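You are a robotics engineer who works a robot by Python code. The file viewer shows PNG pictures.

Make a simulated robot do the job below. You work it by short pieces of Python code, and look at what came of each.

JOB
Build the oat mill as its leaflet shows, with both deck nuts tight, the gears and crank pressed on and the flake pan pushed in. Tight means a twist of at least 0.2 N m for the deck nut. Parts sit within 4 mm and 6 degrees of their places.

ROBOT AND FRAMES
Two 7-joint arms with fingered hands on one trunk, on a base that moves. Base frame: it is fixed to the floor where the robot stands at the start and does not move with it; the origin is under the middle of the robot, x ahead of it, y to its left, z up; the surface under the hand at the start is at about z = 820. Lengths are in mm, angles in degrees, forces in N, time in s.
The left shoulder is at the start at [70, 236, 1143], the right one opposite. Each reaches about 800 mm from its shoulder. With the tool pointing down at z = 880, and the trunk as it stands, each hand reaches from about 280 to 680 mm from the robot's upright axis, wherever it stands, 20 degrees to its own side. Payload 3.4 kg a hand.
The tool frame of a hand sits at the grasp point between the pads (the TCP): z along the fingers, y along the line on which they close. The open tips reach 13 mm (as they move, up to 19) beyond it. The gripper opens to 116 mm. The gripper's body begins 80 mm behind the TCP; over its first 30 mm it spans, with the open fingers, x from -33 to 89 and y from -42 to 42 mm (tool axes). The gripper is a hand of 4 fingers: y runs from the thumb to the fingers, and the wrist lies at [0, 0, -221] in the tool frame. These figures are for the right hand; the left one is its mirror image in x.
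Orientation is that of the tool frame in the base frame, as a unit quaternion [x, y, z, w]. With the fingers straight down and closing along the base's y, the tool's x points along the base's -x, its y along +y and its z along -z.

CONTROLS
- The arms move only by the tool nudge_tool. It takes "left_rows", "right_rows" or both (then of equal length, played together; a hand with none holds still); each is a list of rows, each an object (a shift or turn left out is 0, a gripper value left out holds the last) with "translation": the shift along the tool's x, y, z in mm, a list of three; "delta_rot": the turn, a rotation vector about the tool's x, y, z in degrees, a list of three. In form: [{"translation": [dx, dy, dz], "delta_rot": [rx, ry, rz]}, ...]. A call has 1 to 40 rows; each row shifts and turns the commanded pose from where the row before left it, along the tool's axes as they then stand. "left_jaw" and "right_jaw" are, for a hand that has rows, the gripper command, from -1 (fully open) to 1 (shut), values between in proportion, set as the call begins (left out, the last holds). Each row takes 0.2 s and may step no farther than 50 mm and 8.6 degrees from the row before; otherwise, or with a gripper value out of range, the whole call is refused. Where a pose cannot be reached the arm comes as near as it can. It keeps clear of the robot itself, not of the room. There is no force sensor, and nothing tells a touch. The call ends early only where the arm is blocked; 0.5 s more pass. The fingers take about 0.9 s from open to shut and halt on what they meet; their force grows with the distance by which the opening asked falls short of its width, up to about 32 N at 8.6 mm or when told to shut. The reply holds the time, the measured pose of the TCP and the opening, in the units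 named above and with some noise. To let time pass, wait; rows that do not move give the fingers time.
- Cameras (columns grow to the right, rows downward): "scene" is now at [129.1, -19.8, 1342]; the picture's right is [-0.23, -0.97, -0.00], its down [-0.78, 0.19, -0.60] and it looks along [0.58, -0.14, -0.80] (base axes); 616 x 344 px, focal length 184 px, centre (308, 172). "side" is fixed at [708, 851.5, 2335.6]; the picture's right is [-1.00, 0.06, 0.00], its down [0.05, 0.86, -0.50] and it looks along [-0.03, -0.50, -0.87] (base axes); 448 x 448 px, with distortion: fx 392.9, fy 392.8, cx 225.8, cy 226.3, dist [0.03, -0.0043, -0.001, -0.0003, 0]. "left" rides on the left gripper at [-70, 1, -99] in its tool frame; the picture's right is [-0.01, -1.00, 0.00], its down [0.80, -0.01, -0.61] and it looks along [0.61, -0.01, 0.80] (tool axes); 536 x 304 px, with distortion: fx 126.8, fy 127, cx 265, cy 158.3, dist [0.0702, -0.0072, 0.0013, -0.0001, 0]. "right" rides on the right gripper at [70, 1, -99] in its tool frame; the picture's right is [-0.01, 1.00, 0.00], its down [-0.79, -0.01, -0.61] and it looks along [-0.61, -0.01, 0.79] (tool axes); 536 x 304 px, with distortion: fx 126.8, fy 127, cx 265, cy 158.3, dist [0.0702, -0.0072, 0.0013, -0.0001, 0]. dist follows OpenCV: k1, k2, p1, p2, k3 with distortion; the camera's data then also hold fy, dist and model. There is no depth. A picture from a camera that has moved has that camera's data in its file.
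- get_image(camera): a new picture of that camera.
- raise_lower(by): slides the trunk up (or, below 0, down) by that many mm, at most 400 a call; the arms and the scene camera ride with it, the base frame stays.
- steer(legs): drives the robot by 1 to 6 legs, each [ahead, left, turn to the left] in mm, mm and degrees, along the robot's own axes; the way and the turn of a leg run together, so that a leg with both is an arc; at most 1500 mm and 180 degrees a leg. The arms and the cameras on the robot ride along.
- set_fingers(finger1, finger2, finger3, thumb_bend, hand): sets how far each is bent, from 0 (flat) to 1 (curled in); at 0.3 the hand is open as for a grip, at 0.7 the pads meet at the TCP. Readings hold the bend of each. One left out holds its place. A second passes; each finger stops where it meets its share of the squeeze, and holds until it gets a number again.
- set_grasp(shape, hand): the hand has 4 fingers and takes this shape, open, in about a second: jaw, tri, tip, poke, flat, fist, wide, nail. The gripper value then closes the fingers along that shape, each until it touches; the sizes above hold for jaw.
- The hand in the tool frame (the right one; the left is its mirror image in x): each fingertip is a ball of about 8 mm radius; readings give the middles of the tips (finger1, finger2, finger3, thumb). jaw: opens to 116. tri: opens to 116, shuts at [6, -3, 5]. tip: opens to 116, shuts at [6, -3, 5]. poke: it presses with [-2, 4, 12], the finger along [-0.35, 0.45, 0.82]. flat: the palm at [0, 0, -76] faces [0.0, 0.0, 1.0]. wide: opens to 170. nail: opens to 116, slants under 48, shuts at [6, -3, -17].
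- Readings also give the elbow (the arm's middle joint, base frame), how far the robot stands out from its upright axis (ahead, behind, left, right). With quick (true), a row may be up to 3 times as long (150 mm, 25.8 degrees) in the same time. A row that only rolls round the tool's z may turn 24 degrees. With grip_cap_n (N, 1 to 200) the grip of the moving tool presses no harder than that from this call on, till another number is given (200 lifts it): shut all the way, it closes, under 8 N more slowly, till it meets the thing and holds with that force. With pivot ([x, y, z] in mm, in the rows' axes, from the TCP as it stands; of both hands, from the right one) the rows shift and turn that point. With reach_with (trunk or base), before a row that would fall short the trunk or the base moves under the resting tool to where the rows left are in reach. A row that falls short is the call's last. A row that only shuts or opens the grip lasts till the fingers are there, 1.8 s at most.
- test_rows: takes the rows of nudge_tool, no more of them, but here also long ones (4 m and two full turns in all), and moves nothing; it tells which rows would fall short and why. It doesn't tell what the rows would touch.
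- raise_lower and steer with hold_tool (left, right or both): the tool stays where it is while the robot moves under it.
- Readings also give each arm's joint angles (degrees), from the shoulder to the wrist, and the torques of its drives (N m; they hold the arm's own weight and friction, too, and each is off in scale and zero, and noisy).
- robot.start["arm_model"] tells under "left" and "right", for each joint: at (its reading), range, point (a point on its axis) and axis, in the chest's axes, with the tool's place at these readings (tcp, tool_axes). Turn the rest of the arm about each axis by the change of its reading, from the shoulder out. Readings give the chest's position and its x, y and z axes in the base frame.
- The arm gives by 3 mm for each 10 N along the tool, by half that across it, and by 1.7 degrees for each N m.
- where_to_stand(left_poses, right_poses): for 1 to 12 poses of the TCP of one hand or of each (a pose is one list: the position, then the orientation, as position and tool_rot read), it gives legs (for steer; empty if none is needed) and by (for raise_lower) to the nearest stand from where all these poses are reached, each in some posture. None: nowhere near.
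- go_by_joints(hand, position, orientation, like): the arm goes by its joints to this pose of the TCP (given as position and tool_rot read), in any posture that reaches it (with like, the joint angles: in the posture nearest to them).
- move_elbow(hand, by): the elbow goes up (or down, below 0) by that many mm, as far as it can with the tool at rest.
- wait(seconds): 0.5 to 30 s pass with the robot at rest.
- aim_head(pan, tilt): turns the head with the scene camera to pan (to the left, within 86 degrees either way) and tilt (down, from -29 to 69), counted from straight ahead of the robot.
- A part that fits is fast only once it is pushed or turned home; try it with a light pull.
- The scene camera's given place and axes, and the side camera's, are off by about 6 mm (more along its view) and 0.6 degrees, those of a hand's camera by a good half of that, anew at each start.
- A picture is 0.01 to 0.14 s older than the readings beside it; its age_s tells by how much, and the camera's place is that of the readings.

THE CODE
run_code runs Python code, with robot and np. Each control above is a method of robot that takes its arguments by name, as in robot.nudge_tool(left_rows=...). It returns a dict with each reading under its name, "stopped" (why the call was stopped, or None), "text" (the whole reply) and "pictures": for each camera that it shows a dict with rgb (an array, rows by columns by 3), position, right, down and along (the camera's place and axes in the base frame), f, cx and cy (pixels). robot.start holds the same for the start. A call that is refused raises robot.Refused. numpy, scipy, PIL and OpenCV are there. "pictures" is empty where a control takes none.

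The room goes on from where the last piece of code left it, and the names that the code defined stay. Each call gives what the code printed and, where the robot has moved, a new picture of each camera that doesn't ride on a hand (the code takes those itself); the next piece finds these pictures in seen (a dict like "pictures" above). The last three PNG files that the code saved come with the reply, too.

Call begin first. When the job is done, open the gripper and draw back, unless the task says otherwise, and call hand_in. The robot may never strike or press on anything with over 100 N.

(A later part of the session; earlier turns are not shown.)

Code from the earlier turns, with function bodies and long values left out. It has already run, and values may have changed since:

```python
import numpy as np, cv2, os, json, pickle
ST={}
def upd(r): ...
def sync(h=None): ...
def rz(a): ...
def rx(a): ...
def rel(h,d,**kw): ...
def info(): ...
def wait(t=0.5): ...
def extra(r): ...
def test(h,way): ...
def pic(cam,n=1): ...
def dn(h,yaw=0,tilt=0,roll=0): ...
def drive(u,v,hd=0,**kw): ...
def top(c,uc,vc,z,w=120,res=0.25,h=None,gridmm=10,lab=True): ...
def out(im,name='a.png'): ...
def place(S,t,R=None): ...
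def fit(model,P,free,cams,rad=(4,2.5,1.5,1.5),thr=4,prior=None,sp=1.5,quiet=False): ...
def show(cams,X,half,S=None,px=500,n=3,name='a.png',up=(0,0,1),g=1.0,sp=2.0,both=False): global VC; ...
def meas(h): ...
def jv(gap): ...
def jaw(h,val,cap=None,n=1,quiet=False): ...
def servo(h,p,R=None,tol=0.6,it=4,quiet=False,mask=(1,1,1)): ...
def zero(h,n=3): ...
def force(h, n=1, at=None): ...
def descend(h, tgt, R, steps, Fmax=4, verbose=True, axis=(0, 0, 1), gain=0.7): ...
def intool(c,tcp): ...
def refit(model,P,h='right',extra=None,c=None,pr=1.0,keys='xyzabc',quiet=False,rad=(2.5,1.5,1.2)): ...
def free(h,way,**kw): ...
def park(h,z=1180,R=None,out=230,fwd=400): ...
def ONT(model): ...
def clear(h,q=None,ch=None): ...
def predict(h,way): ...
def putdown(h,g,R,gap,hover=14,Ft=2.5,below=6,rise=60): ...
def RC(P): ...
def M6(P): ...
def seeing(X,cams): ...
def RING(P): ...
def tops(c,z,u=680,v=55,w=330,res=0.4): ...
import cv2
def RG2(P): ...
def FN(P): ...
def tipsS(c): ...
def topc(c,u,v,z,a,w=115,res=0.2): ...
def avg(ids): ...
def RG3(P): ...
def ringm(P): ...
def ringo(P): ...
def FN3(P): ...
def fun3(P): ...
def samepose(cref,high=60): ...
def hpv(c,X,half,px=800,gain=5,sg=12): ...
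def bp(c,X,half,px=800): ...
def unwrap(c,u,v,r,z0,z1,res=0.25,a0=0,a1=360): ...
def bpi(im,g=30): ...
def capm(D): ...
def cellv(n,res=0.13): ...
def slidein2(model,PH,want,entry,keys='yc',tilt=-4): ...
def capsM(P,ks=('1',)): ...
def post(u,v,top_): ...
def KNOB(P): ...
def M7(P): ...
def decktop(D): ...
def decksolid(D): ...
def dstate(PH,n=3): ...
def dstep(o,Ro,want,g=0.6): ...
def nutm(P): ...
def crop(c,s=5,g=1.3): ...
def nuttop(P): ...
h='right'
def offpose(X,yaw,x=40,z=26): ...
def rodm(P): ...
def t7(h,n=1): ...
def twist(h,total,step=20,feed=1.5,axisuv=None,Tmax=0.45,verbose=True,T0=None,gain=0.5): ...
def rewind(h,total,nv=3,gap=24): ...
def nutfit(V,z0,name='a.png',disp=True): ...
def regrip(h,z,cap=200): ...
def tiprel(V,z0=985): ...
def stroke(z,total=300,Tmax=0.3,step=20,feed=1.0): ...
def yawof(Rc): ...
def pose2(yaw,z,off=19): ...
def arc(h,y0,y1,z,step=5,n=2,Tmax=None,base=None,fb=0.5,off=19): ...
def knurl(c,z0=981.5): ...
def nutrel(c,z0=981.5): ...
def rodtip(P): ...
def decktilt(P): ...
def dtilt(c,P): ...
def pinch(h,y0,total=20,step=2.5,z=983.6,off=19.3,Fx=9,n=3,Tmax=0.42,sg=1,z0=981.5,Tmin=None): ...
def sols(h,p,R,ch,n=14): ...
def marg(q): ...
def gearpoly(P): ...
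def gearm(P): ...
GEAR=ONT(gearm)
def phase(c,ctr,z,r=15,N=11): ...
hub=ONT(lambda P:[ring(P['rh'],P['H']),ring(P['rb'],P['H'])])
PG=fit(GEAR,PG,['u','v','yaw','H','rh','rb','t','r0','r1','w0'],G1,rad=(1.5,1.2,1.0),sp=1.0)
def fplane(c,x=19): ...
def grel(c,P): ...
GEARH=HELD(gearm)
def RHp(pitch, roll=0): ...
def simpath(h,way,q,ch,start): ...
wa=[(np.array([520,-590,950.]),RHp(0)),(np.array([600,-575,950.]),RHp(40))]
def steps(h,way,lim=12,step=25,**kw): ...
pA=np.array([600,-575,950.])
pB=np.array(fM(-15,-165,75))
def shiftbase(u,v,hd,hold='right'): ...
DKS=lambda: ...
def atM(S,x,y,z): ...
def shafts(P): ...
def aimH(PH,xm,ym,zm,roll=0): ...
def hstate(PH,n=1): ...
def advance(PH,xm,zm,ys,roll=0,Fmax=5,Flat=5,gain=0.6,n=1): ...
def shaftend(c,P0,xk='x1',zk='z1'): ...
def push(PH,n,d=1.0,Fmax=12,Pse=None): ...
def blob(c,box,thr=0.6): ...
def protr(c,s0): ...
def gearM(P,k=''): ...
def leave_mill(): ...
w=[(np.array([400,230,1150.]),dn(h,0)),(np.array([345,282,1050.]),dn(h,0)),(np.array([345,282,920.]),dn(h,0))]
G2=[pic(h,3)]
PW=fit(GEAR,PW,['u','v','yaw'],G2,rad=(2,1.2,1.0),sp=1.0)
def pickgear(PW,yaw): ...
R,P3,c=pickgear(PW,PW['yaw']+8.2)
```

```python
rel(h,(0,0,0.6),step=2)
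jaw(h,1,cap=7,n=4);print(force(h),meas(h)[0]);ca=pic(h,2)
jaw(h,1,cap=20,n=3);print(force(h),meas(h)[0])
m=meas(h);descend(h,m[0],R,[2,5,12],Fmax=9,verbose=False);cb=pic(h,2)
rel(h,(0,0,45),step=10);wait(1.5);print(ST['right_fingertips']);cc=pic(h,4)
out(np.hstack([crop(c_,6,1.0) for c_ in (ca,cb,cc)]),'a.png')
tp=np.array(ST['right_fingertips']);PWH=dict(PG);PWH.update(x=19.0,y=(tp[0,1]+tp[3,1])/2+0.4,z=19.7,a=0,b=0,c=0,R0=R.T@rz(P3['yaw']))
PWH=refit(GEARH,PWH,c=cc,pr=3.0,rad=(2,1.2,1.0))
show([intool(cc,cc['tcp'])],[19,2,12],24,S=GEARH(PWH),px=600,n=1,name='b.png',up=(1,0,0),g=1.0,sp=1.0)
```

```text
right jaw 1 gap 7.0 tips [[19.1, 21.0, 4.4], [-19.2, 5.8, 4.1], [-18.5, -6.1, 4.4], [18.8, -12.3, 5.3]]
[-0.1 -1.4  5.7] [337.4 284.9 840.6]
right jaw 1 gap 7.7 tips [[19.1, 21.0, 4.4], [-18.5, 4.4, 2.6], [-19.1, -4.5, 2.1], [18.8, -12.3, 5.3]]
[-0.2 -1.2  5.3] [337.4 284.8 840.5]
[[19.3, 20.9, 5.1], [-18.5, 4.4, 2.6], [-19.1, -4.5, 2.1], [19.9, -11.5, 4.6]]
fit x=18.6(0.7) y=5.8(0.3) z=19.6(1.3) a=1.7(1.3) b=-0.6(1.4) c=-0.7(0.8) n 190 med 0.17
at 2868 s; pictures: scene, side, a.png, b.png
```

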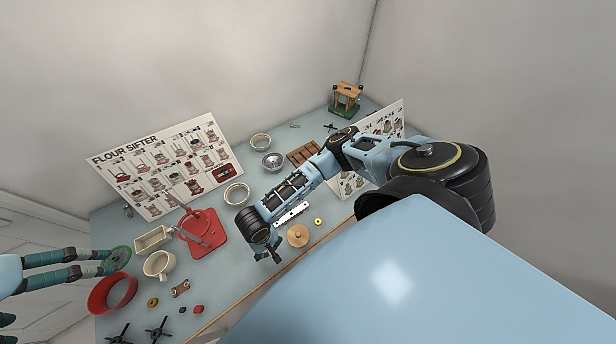

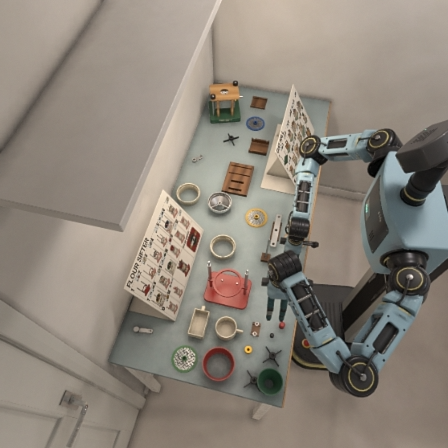

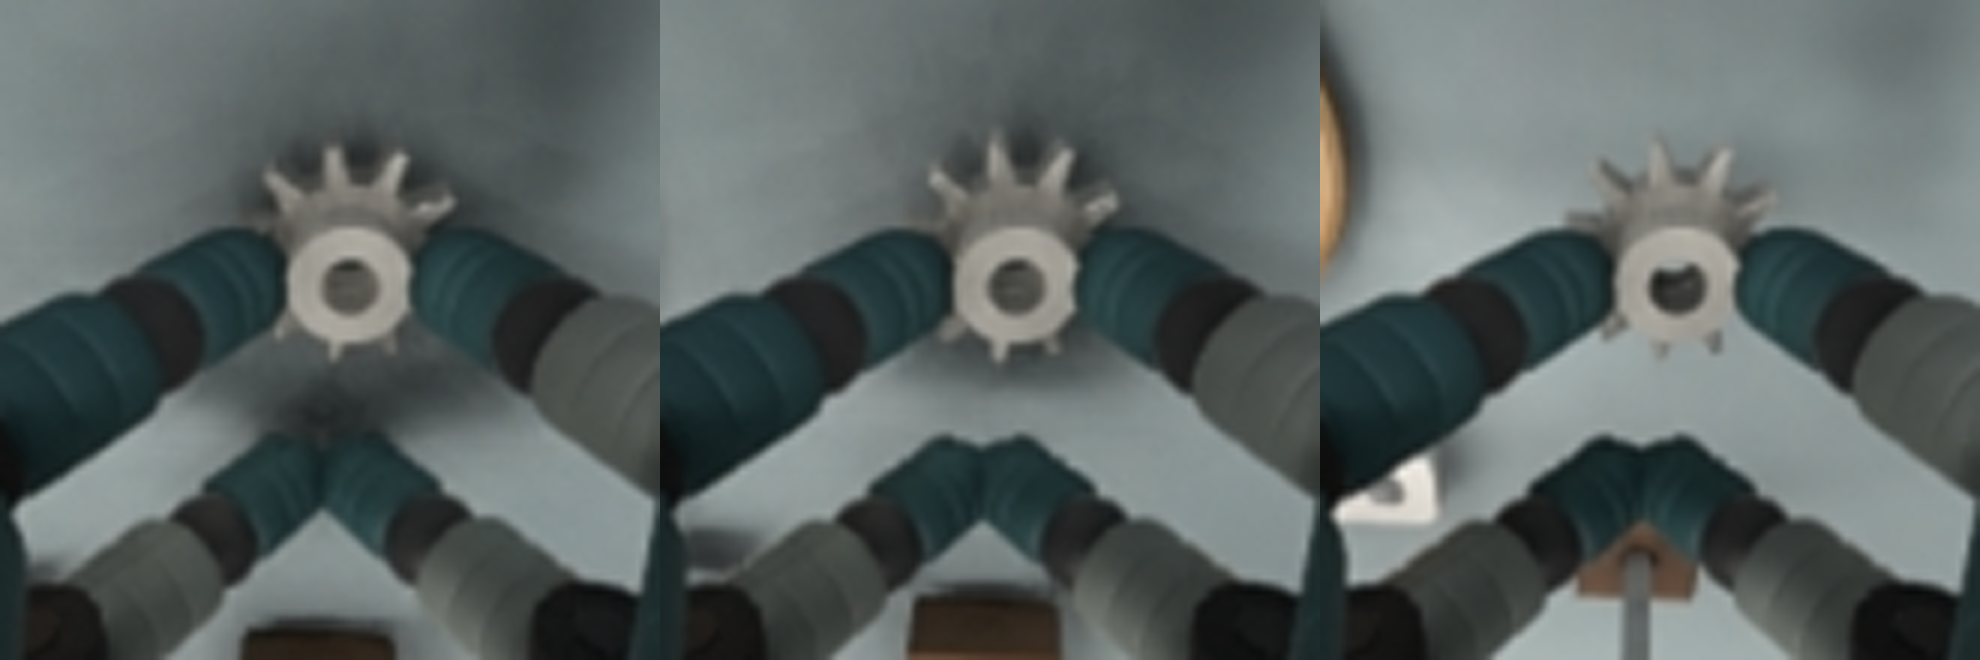

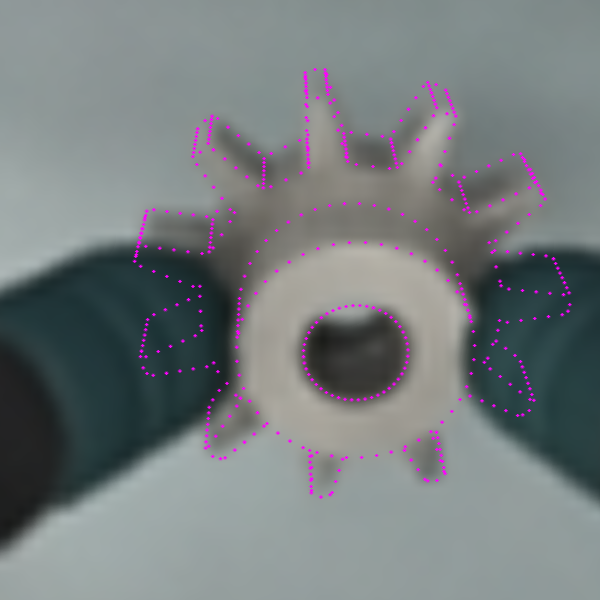

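```python
steps(h,[(np.array([338,282,1050.]),dn(h,0)),(np.array([400,230,1150.]),dn(h,0))],step=30);park('right',1200)
drive(35,-131,0)
def enter_mill(first=True,v=-260):
    sync(h)
    if first: steps(h,[(np.array([480,-540,1170.]),dn(h,-30)),(np.array([500,-595,1120.]),dn(h,-70)),(np.array([520,-600,1080.]),dn(h,-161))],lim=8,step=30)
    steps(h,wa,lim=8)
    r=upd(robot.raise_lower(by=float(1224-ST['chest position'][2]),hold_tool='right'));print(extra(r));wait();sync()
    steps(h,[(pA+(pB-pA)*t,RHp(40+50*t)) for t in (0.25,0.5,0.75,1.0)],lim=8)
    sync('left');free('left',[(np.array([400,245,1075.]),None)])
    shiftbase(45,-195,0);shiftbase(58,v,0)
enter_mill()
c=pic(h,3);refit(GEARH,PWH,c=c,pr=3.0,rad=(1.5,1.2,1.0));out(crop(c,8,1.4),'a.png')
```

```text
[60.2, 36.2, -83.1, 128.0, 64.5, -95.4, 8.5] {'up': 153, 'el': 138, 'fore': 163, 'hand': 122, 'cam': 214, 'wall': 496} el [ 357.  -28. 1247.]
[70.1, 45.0, -69.0, 126.9, 82.6, -103.7, -2.0] {'up': 192, 'el': 177, 'fore': 202, 'hand': 203, 'cam': 269, 'wall': 493} el [ 357.  -61. 1304.]
base [  30.9 -119.9    0.1]
[65.1, 78.1, -58.1, 100.2, 86.2, -97.8, -39.5] {'up': 351, 'el': 336, 'fore': 256, 'hand': 122, 'cam': 171, 'wall': 35} el [ 184. -617. 1349.]
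[60.8, 75.2, -58.7, 87.2, 82.9, -92.5, -10.0] {'up': 335, 'el': 320, 'fore': 228, 'hand': 107, 'cam': 121, 'wall': 40} el [ 196. -613. 1333.]
[61.8, 70.6, -63.9, 78.9, 81.0, -87.3, 77.4] {'up': 310, 'el': 295, 'fore': 197, 'hand': 92, 'cam': 155, 'wall': 50} el [ 213. -606. 1319.]
[50.4, 61.2, -66.7, 67.5, 77.9, -71.8, 75.8] {'up': 261, 'el': 245, 'fore': 90, 'hand': 58, 'cam': 122, 'wall': 72} el [ 233. -586. 1275.]
[32.1, 65.4, -56.5, 70.1, 101.6, -26.8, 53.1] {'up': 288, 'el': 273, 'fore': 84, 'hand': 69, 'cam': 122, 'wall': 56} el [ 191. -595. 1260.]

[33.0, 80.8, -52.5, 88.5, 110.5, -21.3, 56.0] {'up': 289, 'el': 276, 'fore': 84, 'hand': 69, 'cam': 113, 'wall': 32} el [ 158. -623. 1184.]
[11.4, 74.0, -32.0, 86.0, 142.2, -13.6, 16.8] {'up': 279, 'el': 265, 'fore': 82, 'hand': 70, 'cam': 106, 'wall': 39} el [ 147. -615. 1143.]
[0.2, 53.8, -8.0, 80.1, 141.3, -21.5, -1.3] {'up': 241, 'el': 226, 'fore': 74, 'hand': 70, 'cam': 104, 'wall': 60} el [ 134. -577. 1060.]
[5.6, 34.5, 3.7, 67.3, 140.7, -36.1, -19.5] {'up': 187, 'el': 171, 'fore': 52, 'hand': 75, 'cam': 110, 'wall': 66} el [ 152. -513. 1006.]
 None
base [  51.1 -200.6   -0.3] [-2.3, 29.4, 1.8, 83.1, 136.5, -24.7, -18.2] {'up': 204, 'el': 188, 'fore': 64, 'hand': 75, 'cam': 110, 'wall': 65} el [ 137. -569.  988.]
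 None
base [  61.1 -254.     0. ] [-5.3, 25.4, -1.6, 90.8, 132.7, -17.6, -18.1] {'up': 217, 'el': 202, 'fore': 71, 'hand': 75, 'cam': 110, 'wall': 47} el [ 132. -609.  978.]
fit x=17.7(1.2) y=5.3(0.6) z=20.0(2.9) a=2.7(4.5) b=-0.7(2.8) c=-1.3(2.1) n 46 med 0.18
at 2907 s; pictures: scene, side, a.png
```

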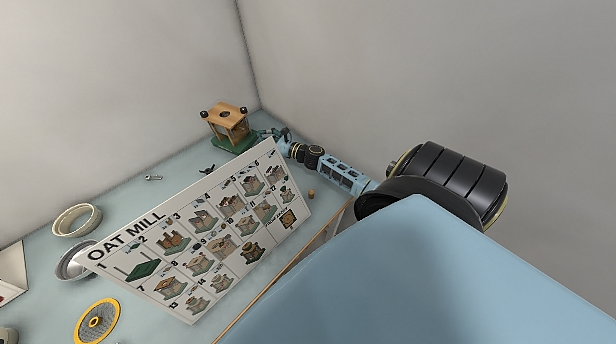

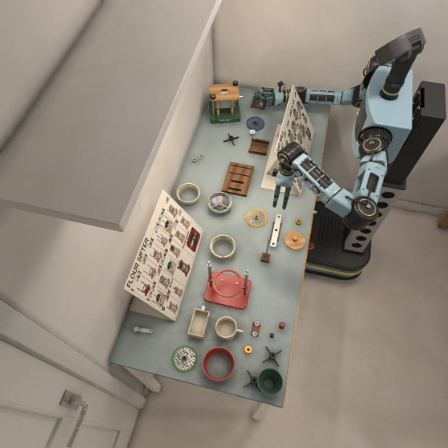

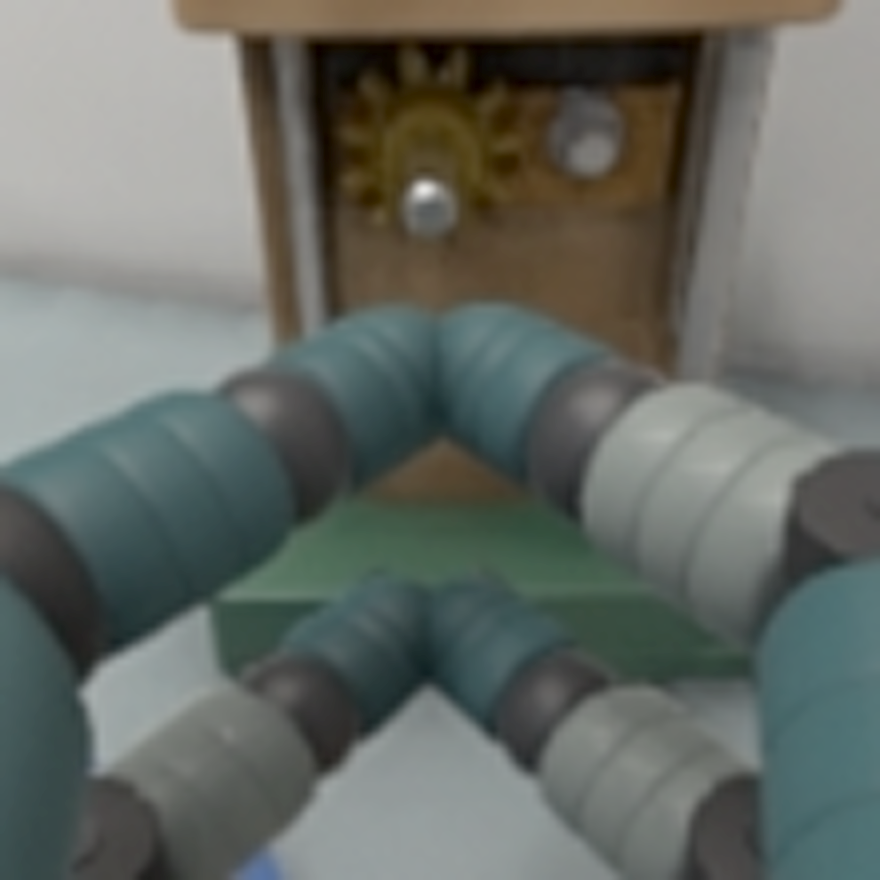

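```python
cs=pic('side',3);ch_=pic('scene',2)
out(cv2.resize(cs['rgb'][60:448,90:448],None,fx=4,fy=4,interpolation=cv2.INTER_CUBIC),'a.png')
out(cv2.resize(c['rgb'],None,fx=3,fy=3,interpolation=cv2.INTER_CUBIC),'b.png')
print(ST['right_fingertips'],ST['right_finger_gap'])
```

```text
[[18.2, 7.2, 3.9], [-19.4, 4.5, 4.8], [-19.7, -4.8, 5.0], [19.6, -3.2, 4.3]] 0.1
at 2911 s; pictures: a.png, b.png
```

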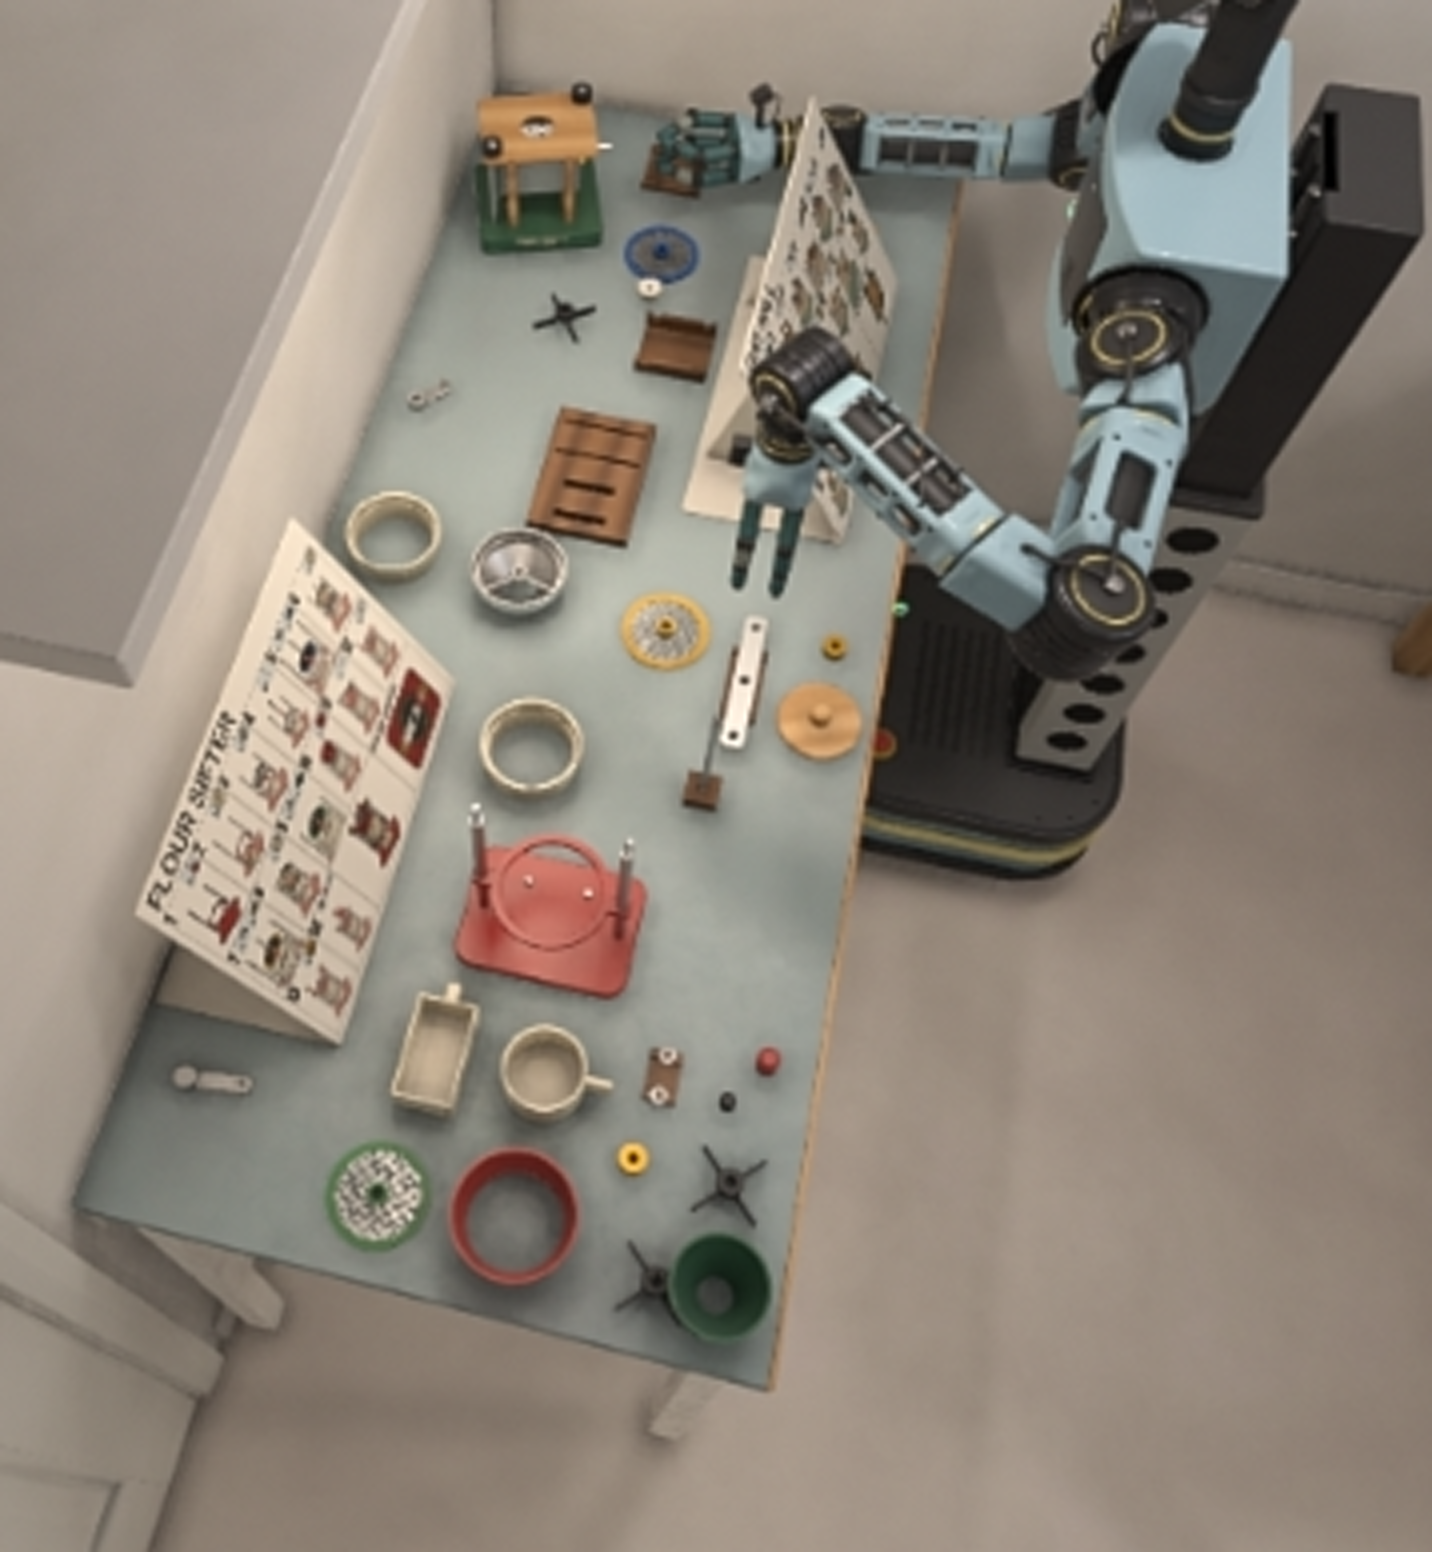

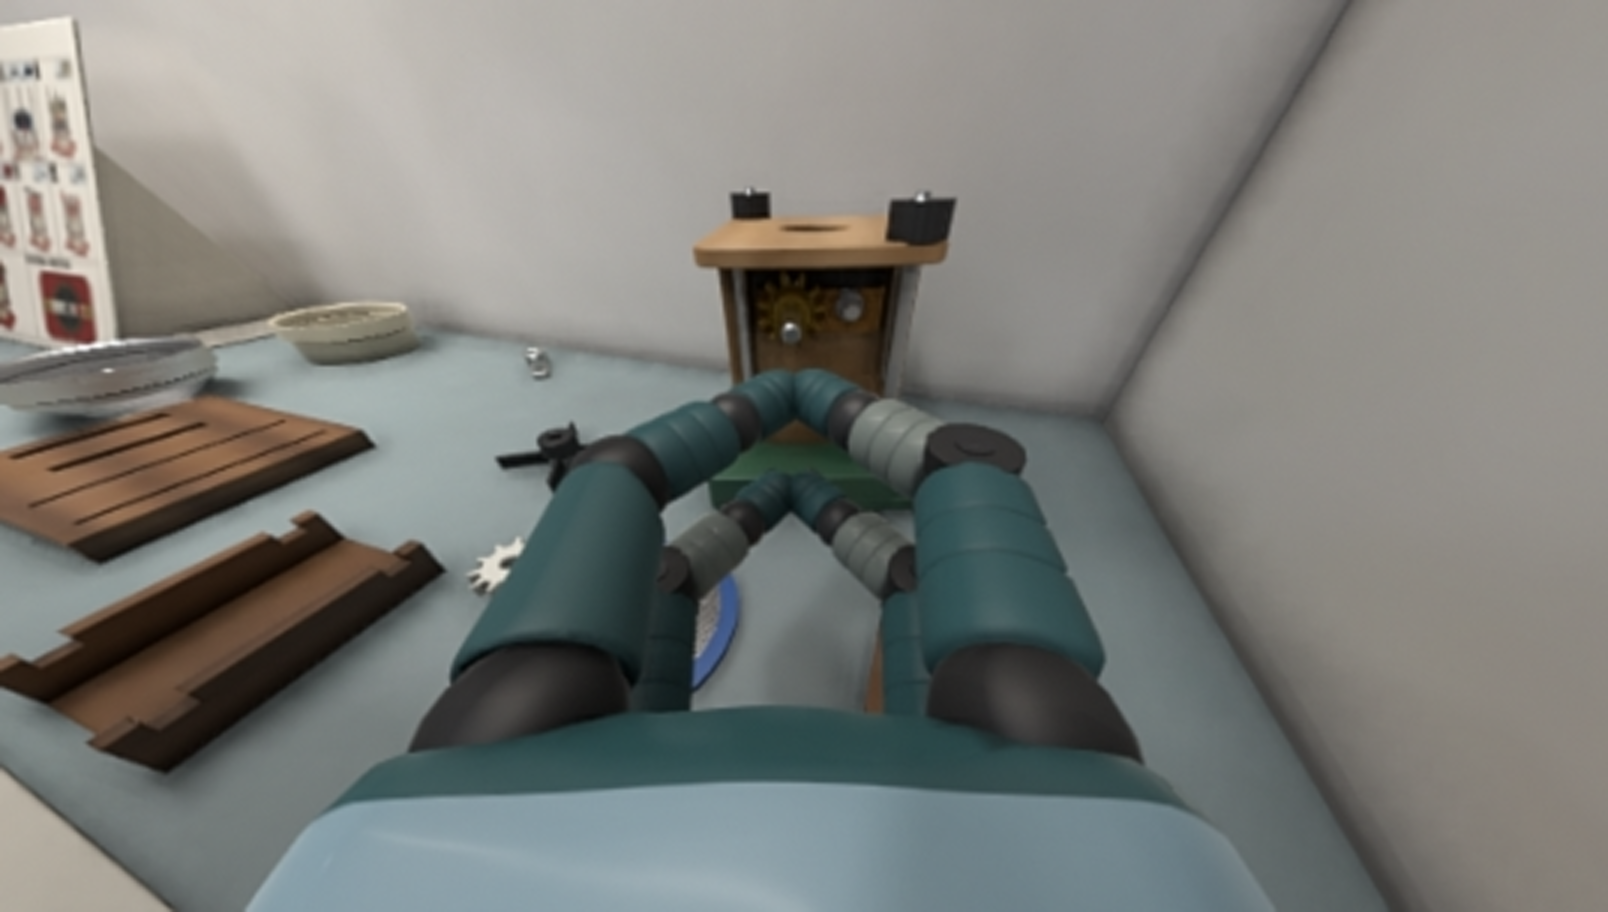

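```python
leave_mill();drive(60,-150,40);drive(197,-216,40);sync(h)
w=[(np.array([680,-330,1100.]),dn(h,20)),(np.array([670,-390,960.]),dn(h,0))];predict(h,w);print(test(h,w));steps(h,w,jaw=jv(70),cap=200,step=35)
G3=[pic(h,3)];out(top(G3[0],640,-410,824,w=220,res=0.25),'a.png')
```

```text
[-5.5, 25.3, -1.6, 91.1, 132.6, -17.5, -18.1] {'up': 218, 'el': 202, 'fore': 70, 'hand': 74, 'cam': 109, 'wall': 48} el [ 132. -605.  974.]
 None
base [  39.5 -184.6    0. ] [-0.4, 28.9, 3.4, 80.2, 134.0, -27.3, -16.4] {'up': 201, 'el': 185, 'fore': 64, 'hand': 76, 'cam': 110, 'wall': 64} el [ 139. -554.  986.]
 None
base [  34.4 -134.3    0.3] [3.9, 31.6, 6.6, 70.5, 134.9, -35.5, -16.4] {'up': 189, 'el': 173, 'fore': 54, 'hand': 75, 'cam': 108, 'wall': 65} el [ 149. -516.  996.]
[-1.2, 48.8, -3.5, 82.0, 129.1, -22.0, 6.0] {'up': 238, 'el': 222, 'fore': 75, 'hand': 70, 'cam': 104, 'wall': 59} el [ 131. -573. 1045.]
[4.8, 70.5, -22.4, 88.3, 123.8, -14.5, 31.8] {'up': 282, 'el': 268, 'fore': 83, 'hand': 71, 'cam': 105, 'wall': 30} el [ 142. -625. 1126.]
[24.2, 79.7, -42.1, 90.9, 102.9, -22.2, 62.0] {'up': 293, 'el': 282, 'fore': 86, 'hand': 70, 'cam': 112, 'wall': 19} el [ 152. -637. 1173.]
[33.5, 77.8, -43.2, 89.7, 89.7, -41.9, 74.7] {'up': 284, 'el': 271, 'fore': 85, 'hand': 69, 'cam': 125, 'wall': 21} el [ 167. -632. 1172.]

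[44.9, 60.1, -59.1, 70.0, 73.1, -74.0, 77.7] {'up': 261, 'el': 245, 'fore': 88, 'hand': 58, 'cam': 122, 'wall': 61} el [ 227. -596. 1259.]
[54.3, 68.6, -54.2, 80.8, 77.5, -90.0, 79.6] {'up': 305, 'el': 289, 'fore': 195, 'hand': 91, 'cam': 155, 'wall': 39} el [ 215. -614. 1307.]
[55.3, 73.8, -52.0, 88.5, 81.0, -94.0, -8.7] {'up': 331, 'el': 315, 'fore': 227, 'hand': 108, 'cam': 119, 'wall': 29} el [ 196. -626. 1324.]
[62.2, 76.5, -53.7, 101.7, 85.6, -100.0, -37.3] {'up': 345, 'el': 331, 'fore': 258, 'hand': 124, 'cam': 174, 'wall': 24} el [ 190. -631. 1340.]
base [  34.4 -134.3    0.3] chest z 1366.9 travel [-871.0, 69.0] t 2939.0
left [ 433.7   95.2 1200.7] z [-0.002, -0.0, -1.0] x [1.0, 0.003, -0.002] elbow [ 254.1  330.1 1326.4] q [70.6, 60.6, -57.7, 122.2, 89.9, -107.8, -31.0] gap 116.2 jaw
right [ 433.4 -364.4 1195.6] z [-0.008, -0.003, -1.0] x [-1.0, -0.003, 0.008] elbow [ 256.2 -593.9 1326.1] q [69.9, 60.8, -58.0, 122.0, 89.4, -107.4, -31.6] gap 29.4 jaw
base [  59.6 -150.5   39.5]
base [ 202.4 -215.1   39.1]
predict True [ 41. 103. -87. 122.  72. -47. -24.] {'up': 212, 'el': 230, 'fore': 172, 'hand': 148, 'cam': 101, 'wall': 70}
every row is in reach
True
[51.6, 108.7, -67.1, 133.9, 88.9, -71.8, -42.8] {'up': 232, 'el': 275, 'fore': 260, 'hand': 175, 'cam': 153, 'wall': 68} el [ 542. -585. 1413.]
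[41.3, 103.9, -87.6, 123.5, 71.1, -46.8, -23.3] {'up': 231, 'el': 259, 'fore': 168, 'hand': 144, 'cam': 97, 'wall': 76} el [ 555. -576. 1396.]
at 2949 s; pictures: scene, side, a.png
```

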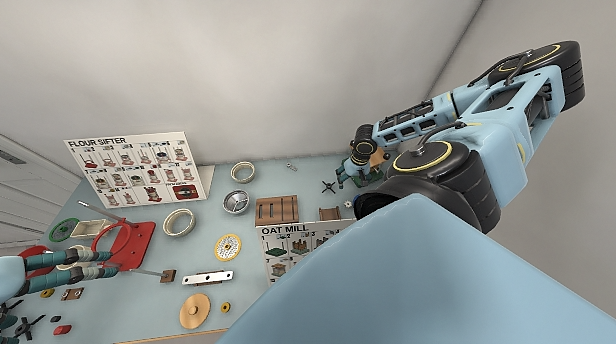

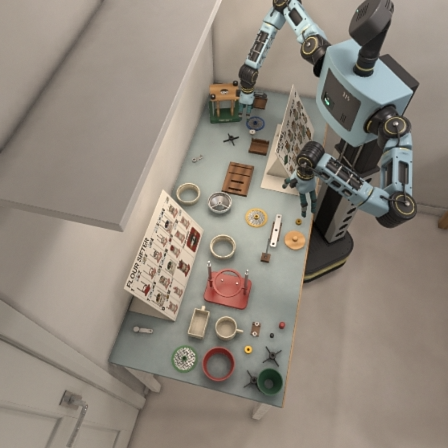

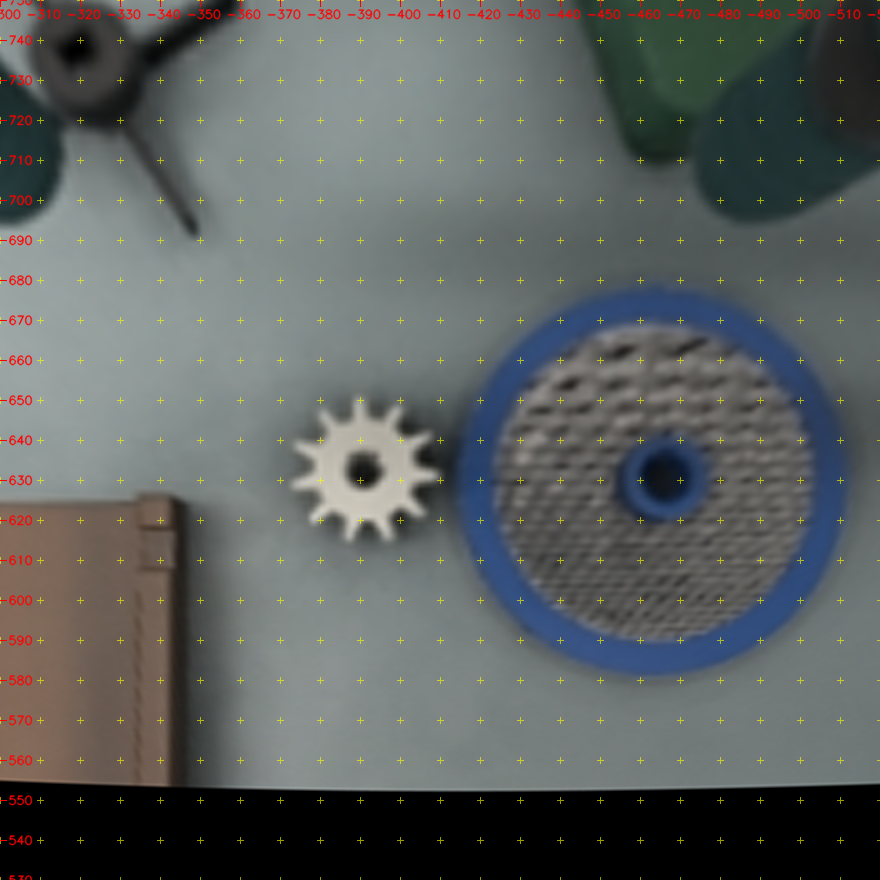

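```python
def gearflip(P): return place(gearm(P),(0,0,P['H']),rx(180))
GEARF=ONT(gearflip)
PF=dict(PG);PF.update(u=631.5,v=-391,yaw=3,H=16,t=8)
steps(h,[(np.array([650,-375,900.]),dn(h,44))],jaw=jv(44),step=20);G3.append(pic(h,3))
PF=fit(GEARF,PF,['u','v','yaw'],G3,rad=(2.5,1.5,1.0),sp=1.0)
fit(GEARF,PF,['u','v','yaw','H'],G3,rad=(1.5,1.0),sp=1.0)
show(G3,[PF['u'],PF['v'],830],45,S=GEARF(PF),px=700,n=2,name='a.png',up=(1,0,0),sp=1.0)
```

```text
[34.5, 92.9, -89.0, 117.5, 59.4, -42.1, -56.0] {'up': 217, 'el': 225, 'fore': 131, 'hand': 126, 'cam': 123, 'wall': 95} el [ 582. -559. 1353.]
fit u=630.5(0.2) v=-390.7(0.2) yaw=3.8(0.6) n 692 med 0.19
fit u=630.5(0.3) v=-390.7(0.2) yaw=3.8(0.6) H=15.8(1.3) n 690 med 0.18
at 2951 s; pictures: scene, side, a.png
```

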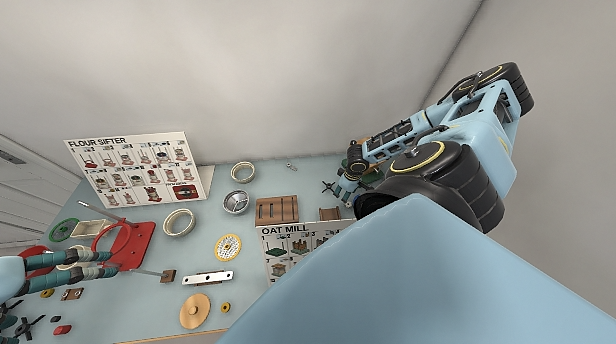

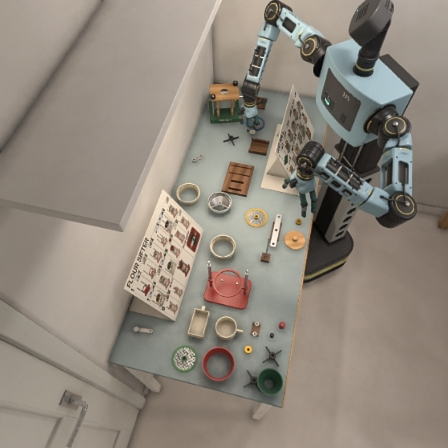

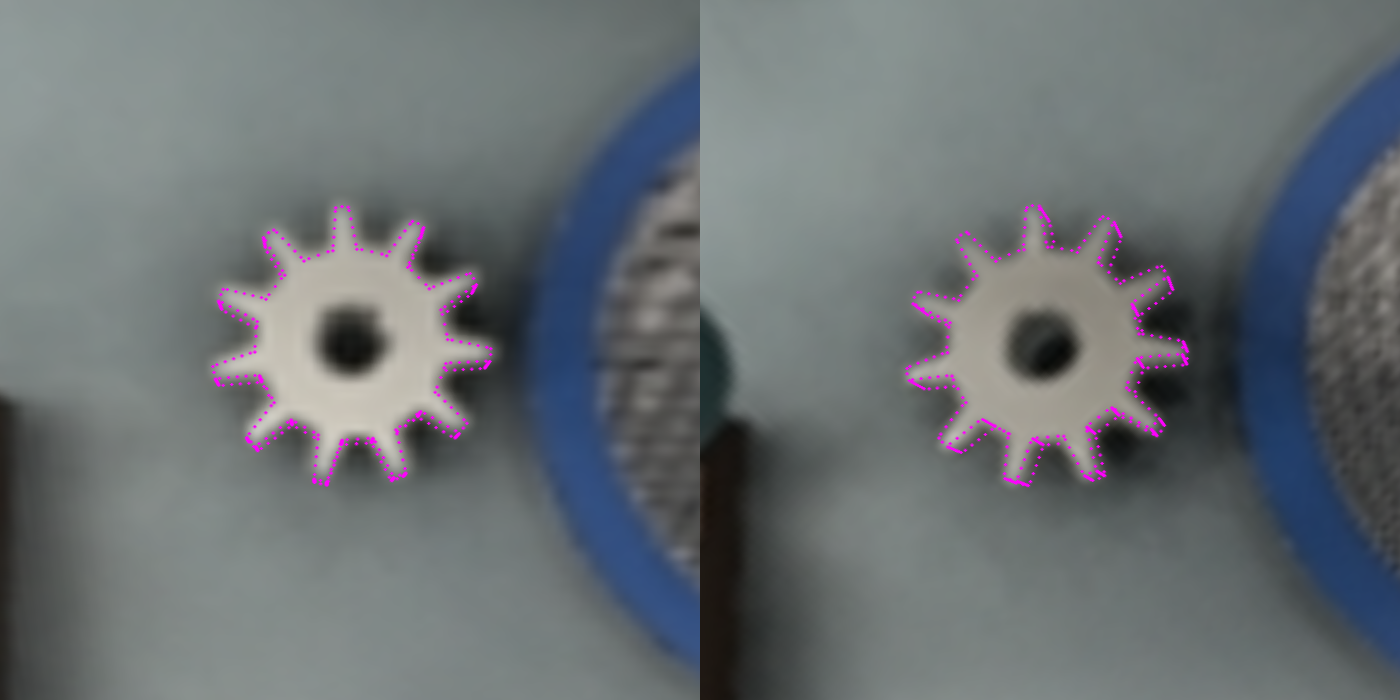

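```python
def pickrim(h,PF,yaw,sgn=1):
    R=dn(h,yaw);off=np.array([19*sgn,0,0.]);g=np.array([PF['u'],PF['v'],837.0])-R@off
    free(h,[(g+[0,0,36],R)],step=15,jaw=jv(40),cap=200);servo(h,g+[0,0,26],R,tol=0.7);zero(h)
    c=pic(h,3);Q=fit(GEARF,PF,['u','v','yaw'],[c],rad=(2,1.2,1.0),sp=1.0);g[:2]=(np.array([Q['u'],Q['v'],0])-R@off)[:2]
    ok=descend(h,g,R,[18,12,7,3,0],Fmax=4.5,gain=0.6,verbose=False);print(ok)
    for i in range(3):
        c=pic(h,2);Q=fit(GEARF,Q,['u','v','yaw'],[c],rad=(2,1.2,1.0),sp=1.0,quiet=True);p,Rc=c['tcp'];r=Rc.T@(np.array([Q['u'],Q['v'],832.6])-p);print(r);e=r-[19*sgn,0,4.4]
        if np.linalg.norm(e)<0.9: break
        rel(h,0.7*(R@e),step=2)
    print(force(h));return R,Q,c
R,Q,ca=pickrim(h,PF,44.7)
jaw(h,jv(35),n=1);jaw(h,1,cap=7,n=3);jaw(h,1,cap=30,n=2);cb=pic(h,2);print(force(h))
m=meas(h);descend(h,m[0],R,[3,10],Fmax=8,verbose=False);wait(2);cc=pic(h,2);print(ST[h+'_fingertips'])
out(np.hstack([crop(c_,6,1.0) for c_ in (ca,cb,cc)]),'a.png')
```

```text
servo right [ 644.1 -377.6  863.1] e [-0.1  0.3 -0.1] [-0.1 -0.  -0.2] n 2
fit u=629.7(0.2) v=-391.4(0.1) yaw=3.9(0.5) n 312 med 0.17
True
[18.   0.2  4.5]
[19.5 -0.2  2.2]
[18.6  0.1  4.5]
[ 0.5  0.1 -0.7]
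right jaw 0.4 gap 34.8 tips [[18.5, 27.2, 5.4], [-19.9, 24.0, 4.1], [-19.3, -24.3, 3.8], [19.1, -26.9, 5.0]]
right jaw 1 gap 23.0 tips [[19.5, 24.8, 4.5], [-19.5, 7.9, 4.5], [-19.2, -10.4, 4.4], [18.6, -24.2, 4.4]]
right jaw 1 gap 17.8 tips [[18.7, 22.0, 4.4], [-19.2, 3.8, 3.5], [-18.4, -4.9, 4.0], [18.4, -18.6, 2.7]]
[-0.  -0.1  0.4]
[[18.7, 22.0, 4.4], [-19.2, 3.8, 3.5], [-18.4, -4.9, 4.0], [18.4, -18.6, 2.7]]
at 2966 s; pictures: scene, side, a.png
```

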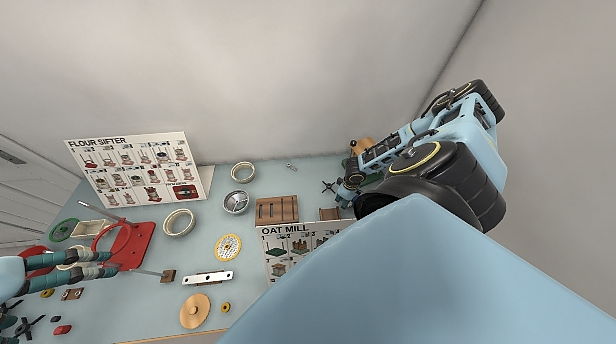

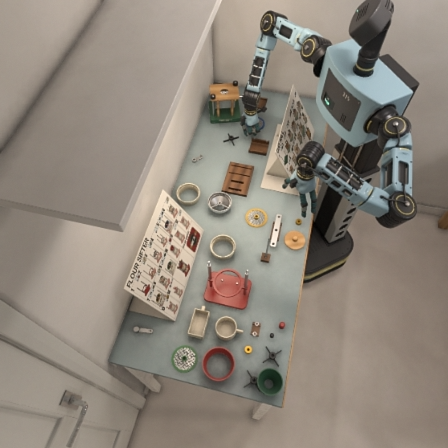

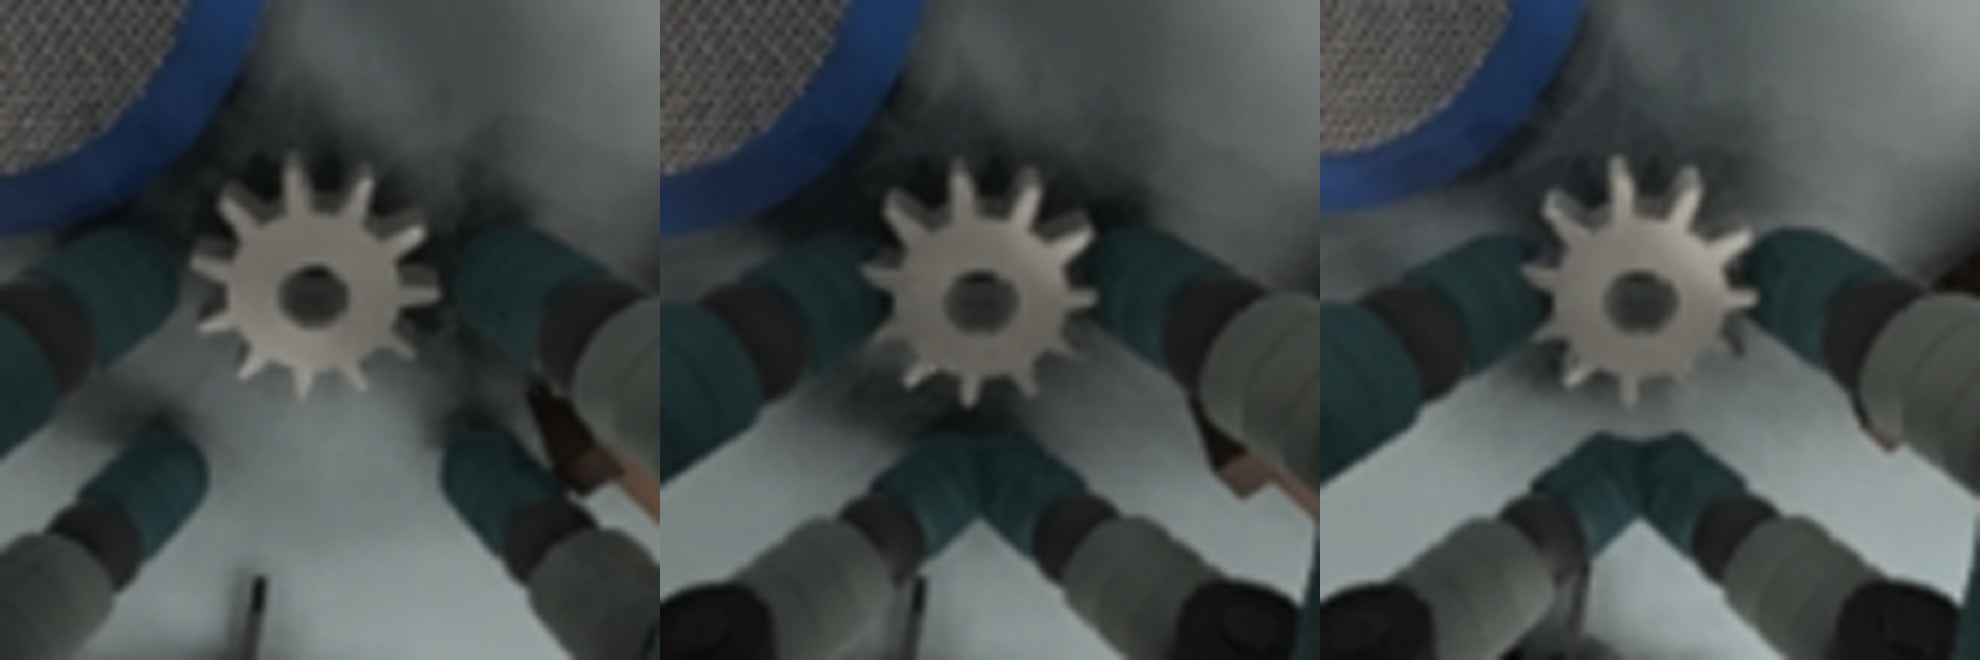

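```python
steps(h,[(np.array([650,-378,960.]),R),(np.array([690,-330,1100.]),dn(h,30))],step=25);park('right',1200);print(ST['right_fingertips'])
drive(100,-100,20);drive(150,110,0);wait();print(ST['right_fingertips']);sync()
w=[(np.array([560,60,1130.]),dn(h,0)),(np.array([590,150,1020.]),dn(h,0))];predict(h,w);print(test(h,w));steps(h,w)
c=pic(h,2);out(top(c,580,170,822,w=260,res=0.3),'a.png');info()
```

```text
[38.2, 103.9, -85.8, 128.0, 66.4, -47.2, -61.6] {'up': 230, 'el': 260, 'fore': 149, 'hand': 122, 'cam': 96, 'wall': 78} el [ 556. -576. 1394.]
[54.5, 107.2, -69.4, 132.2, 88.1, -73.1, -53.5] {'up': 236, 'el': 272, 'fore': 265, 'hand': 183, 'cam': 164, 'wall': 69} el [ 542. -585. 1410.]
[[18.7, 22.0, 4.4], [-19.2, 3.8, 3.5], [-18.4, -4.9, 4.0], [18.4, -18.6, 2.7]]
base [ 95.9 -98.9  20.4]
base [152.8 106.1   0.8]
[[18.7, 22.0, 4.4], [-19.2, 3.8, 3.5], [-18.4, -4.9, 4.0], [18.4, -18.6, 2.7]]
predict True [ 64.   7. -81.  81.  64. -91. -17.] {'up': 106, 'el': 91, 'fore': 115, 'hand': 133, 'cam': 162, 'wall': 319}
every row is in reach
True
[75.4, 27.4, -76.7, 108.9, 79.7, -100.2, -10.2] {'up': 163, 'el': 148, 'fore': 173, 'hand': 150, 'cam': 178, 'wall': 377} el [ 475. -231. 1305.]
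[67.3, 8.0, -85.8, 82.3, 67.8, -87.9, -15.8] {'up': 119, 'el': 104, 'fore': 125, 'hand': 186, 'cam': 182, 'wall': 371} el [ 478. -138. 1258.]
base [152.7 106.2   0.8] chest z 1365.4 travel [-870.0, 70.0] t 2984.6
left [ 549.3  339.1 1199. ] z [-0.004, 0.001, -1.0] x [1.0, 0.011, -0.004] elbow [ 368.5  569.3 1328.1] q [70.8, 60.5, -57.6, 122.2, 90.2, -108.1, -30.7] gap 116.2 jaw
right [ 588.2  147.5 1016.6] z [-0.004, -0.001, -1.0] x [-1.0, -0.005, 0.004] elbow [ 478.4 -138.2 1258.4] q [67.3, 8.0, -85.8, 82.3, 67.8, -87.9, -15.8] gap 17.7 jaw
at 2985 s; pictures: scene, side, a.png
```

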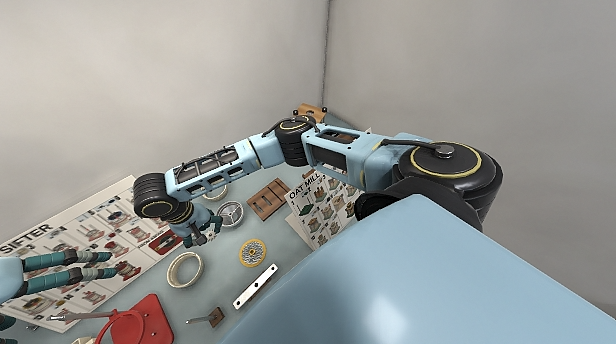

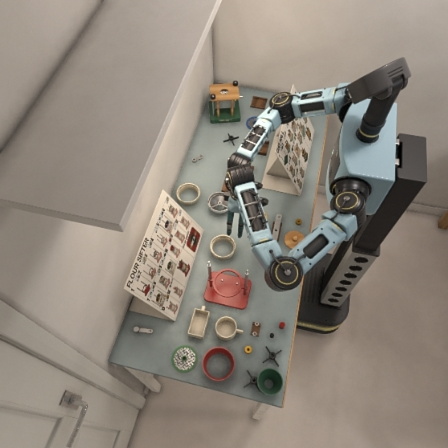

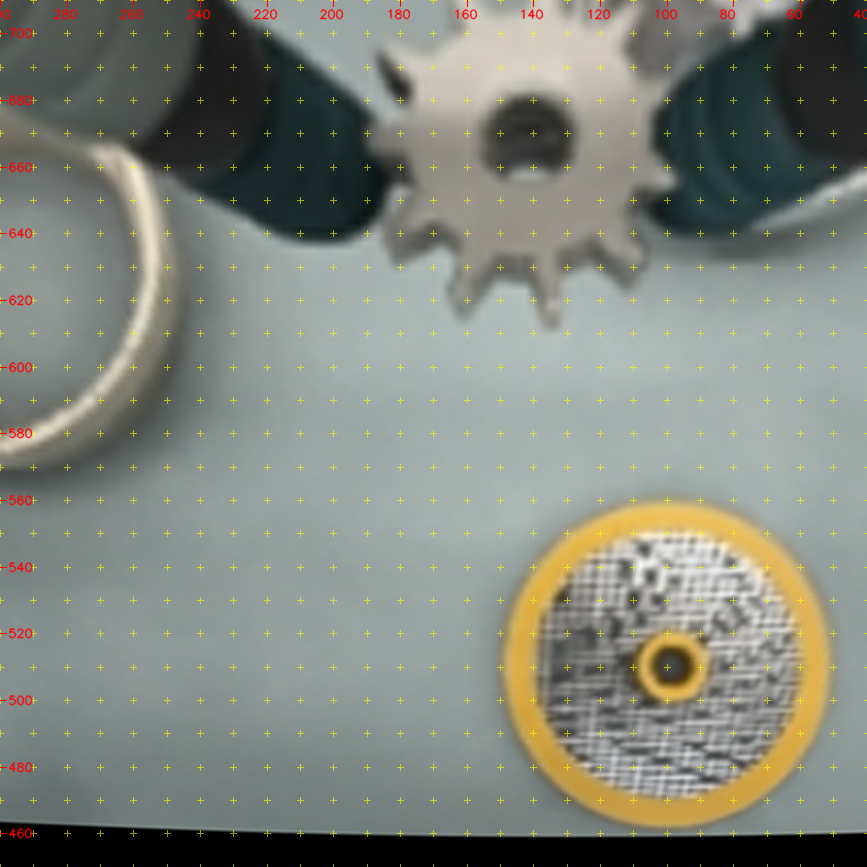

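```python
R=dn(h,90);S_=np.array([520,195,837.0]);g=S_-R@np.array([19,0,0.])
w=[(g+[0,0,190],R),(g+[0,0,25],R)];predict(h,w);print(test(h,w));steps(h,w)
putdown(h,g,R,42,hover=9,Ft=2.5,below=3,rise=45)
c=pic(h,3);PF2=dict(PF);PF2.update(u=520.5,v=195,yaw=3.9+45.3);PF2=fit(GEARF,PF2,['u','v','yaw'],[c],rad=(2.5,1.5,1.0),sp=1.0)
steps(h,[(g+[0,0,190],R),(np.array([560,20,1170.]),dn(h,20))],step=35);park('right',1200)
sync('left');Rl=dn('left',90);gl=np.array([PF2['u'],PF2['v'],837.])-Rl@np.array([-19,0,0.]);print(Rl,gl)
wl=[(gl+[0,20,260],Rl),(gl+[0,0,60],Rl)];predict('left',wl+[(gl,Rl)]);print(test('left',wl+[(gl,Rl)]))
Rl2=dn('left',-90);gl2=np.array([PF2['u'],PF2['v'],837.])-Rl2@np.array([-19,0,0.]);predict('left',[(gl2+[0,20,260],Rl2),(gl2,Rl2)])
```

```text
predict True [  57.  -10. -105.   59.   65.  -67. -101.] {'up': 77, 'el': 62, 'fore': 77, 'hand': 66, 'cam': 149, 'wall': 366}
every row is in reach
True
[72.9, -2.8, -93.7, 83.8, 72.9, -85.7, -91.2] {'up': 139, 'el': 124, 'fore': 146, 'hand': 117, 'cam': 193, 'wall': 367} el [ 486.  -86. 1280.]
[56.4, -10.1, -105.0, 59.0, 63.8, -66.9, -100.7] {'up': 74, 'el': 59, 'fore': 75, 'hand': 63, 'cam': 146, 'wall': 411} el [ 443.  -51. 1210.]
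down at [522.2 213.5 835.2] F [ 0.2 -0.5  5.1]
fit u=521.6(0.2) v=196.0(0.3) yaw=45.1(0.8) n 197 med 0.23
[72.9, -1.7, -94.0, 85.9, 73.0, -85.2, -90.6] {'up': 139, 'el': 124, 'fore': 145, 'hand': 116, 'cam': 189, 'wall': 366} el [ 483.  -93. 1284.]
[80.9, 35.2, -75.5, 112.9, 86.4, -101.4, -33.1] {'up': 193, 'el': 178, 'fore': 203, 'hand': 159, 'cam': 179, 'wall': 387} el [ 463. -259. 1333.]
[[ 0.  1.  0.]
 [ 1. -0.  0.]
 [ 0.  0. -1.]] [521.6 215.  837. ]
predict True [ 41.  31. -86.  90.  46. -71.  65.] {'up': 101, 'el': 86, 'fore': 66, 'hand': 67, 'cam': 150, 'wall': 440}
every row is in reach
True
predict True [  46.   24.  -93.   86.   49.  -69. -110.] {'up': 97, 'el': 82, 'fore': 78, 'hand': 90, 'cam': 73, 'wall': 414}
at 3007 s; pictures: scene, side
```

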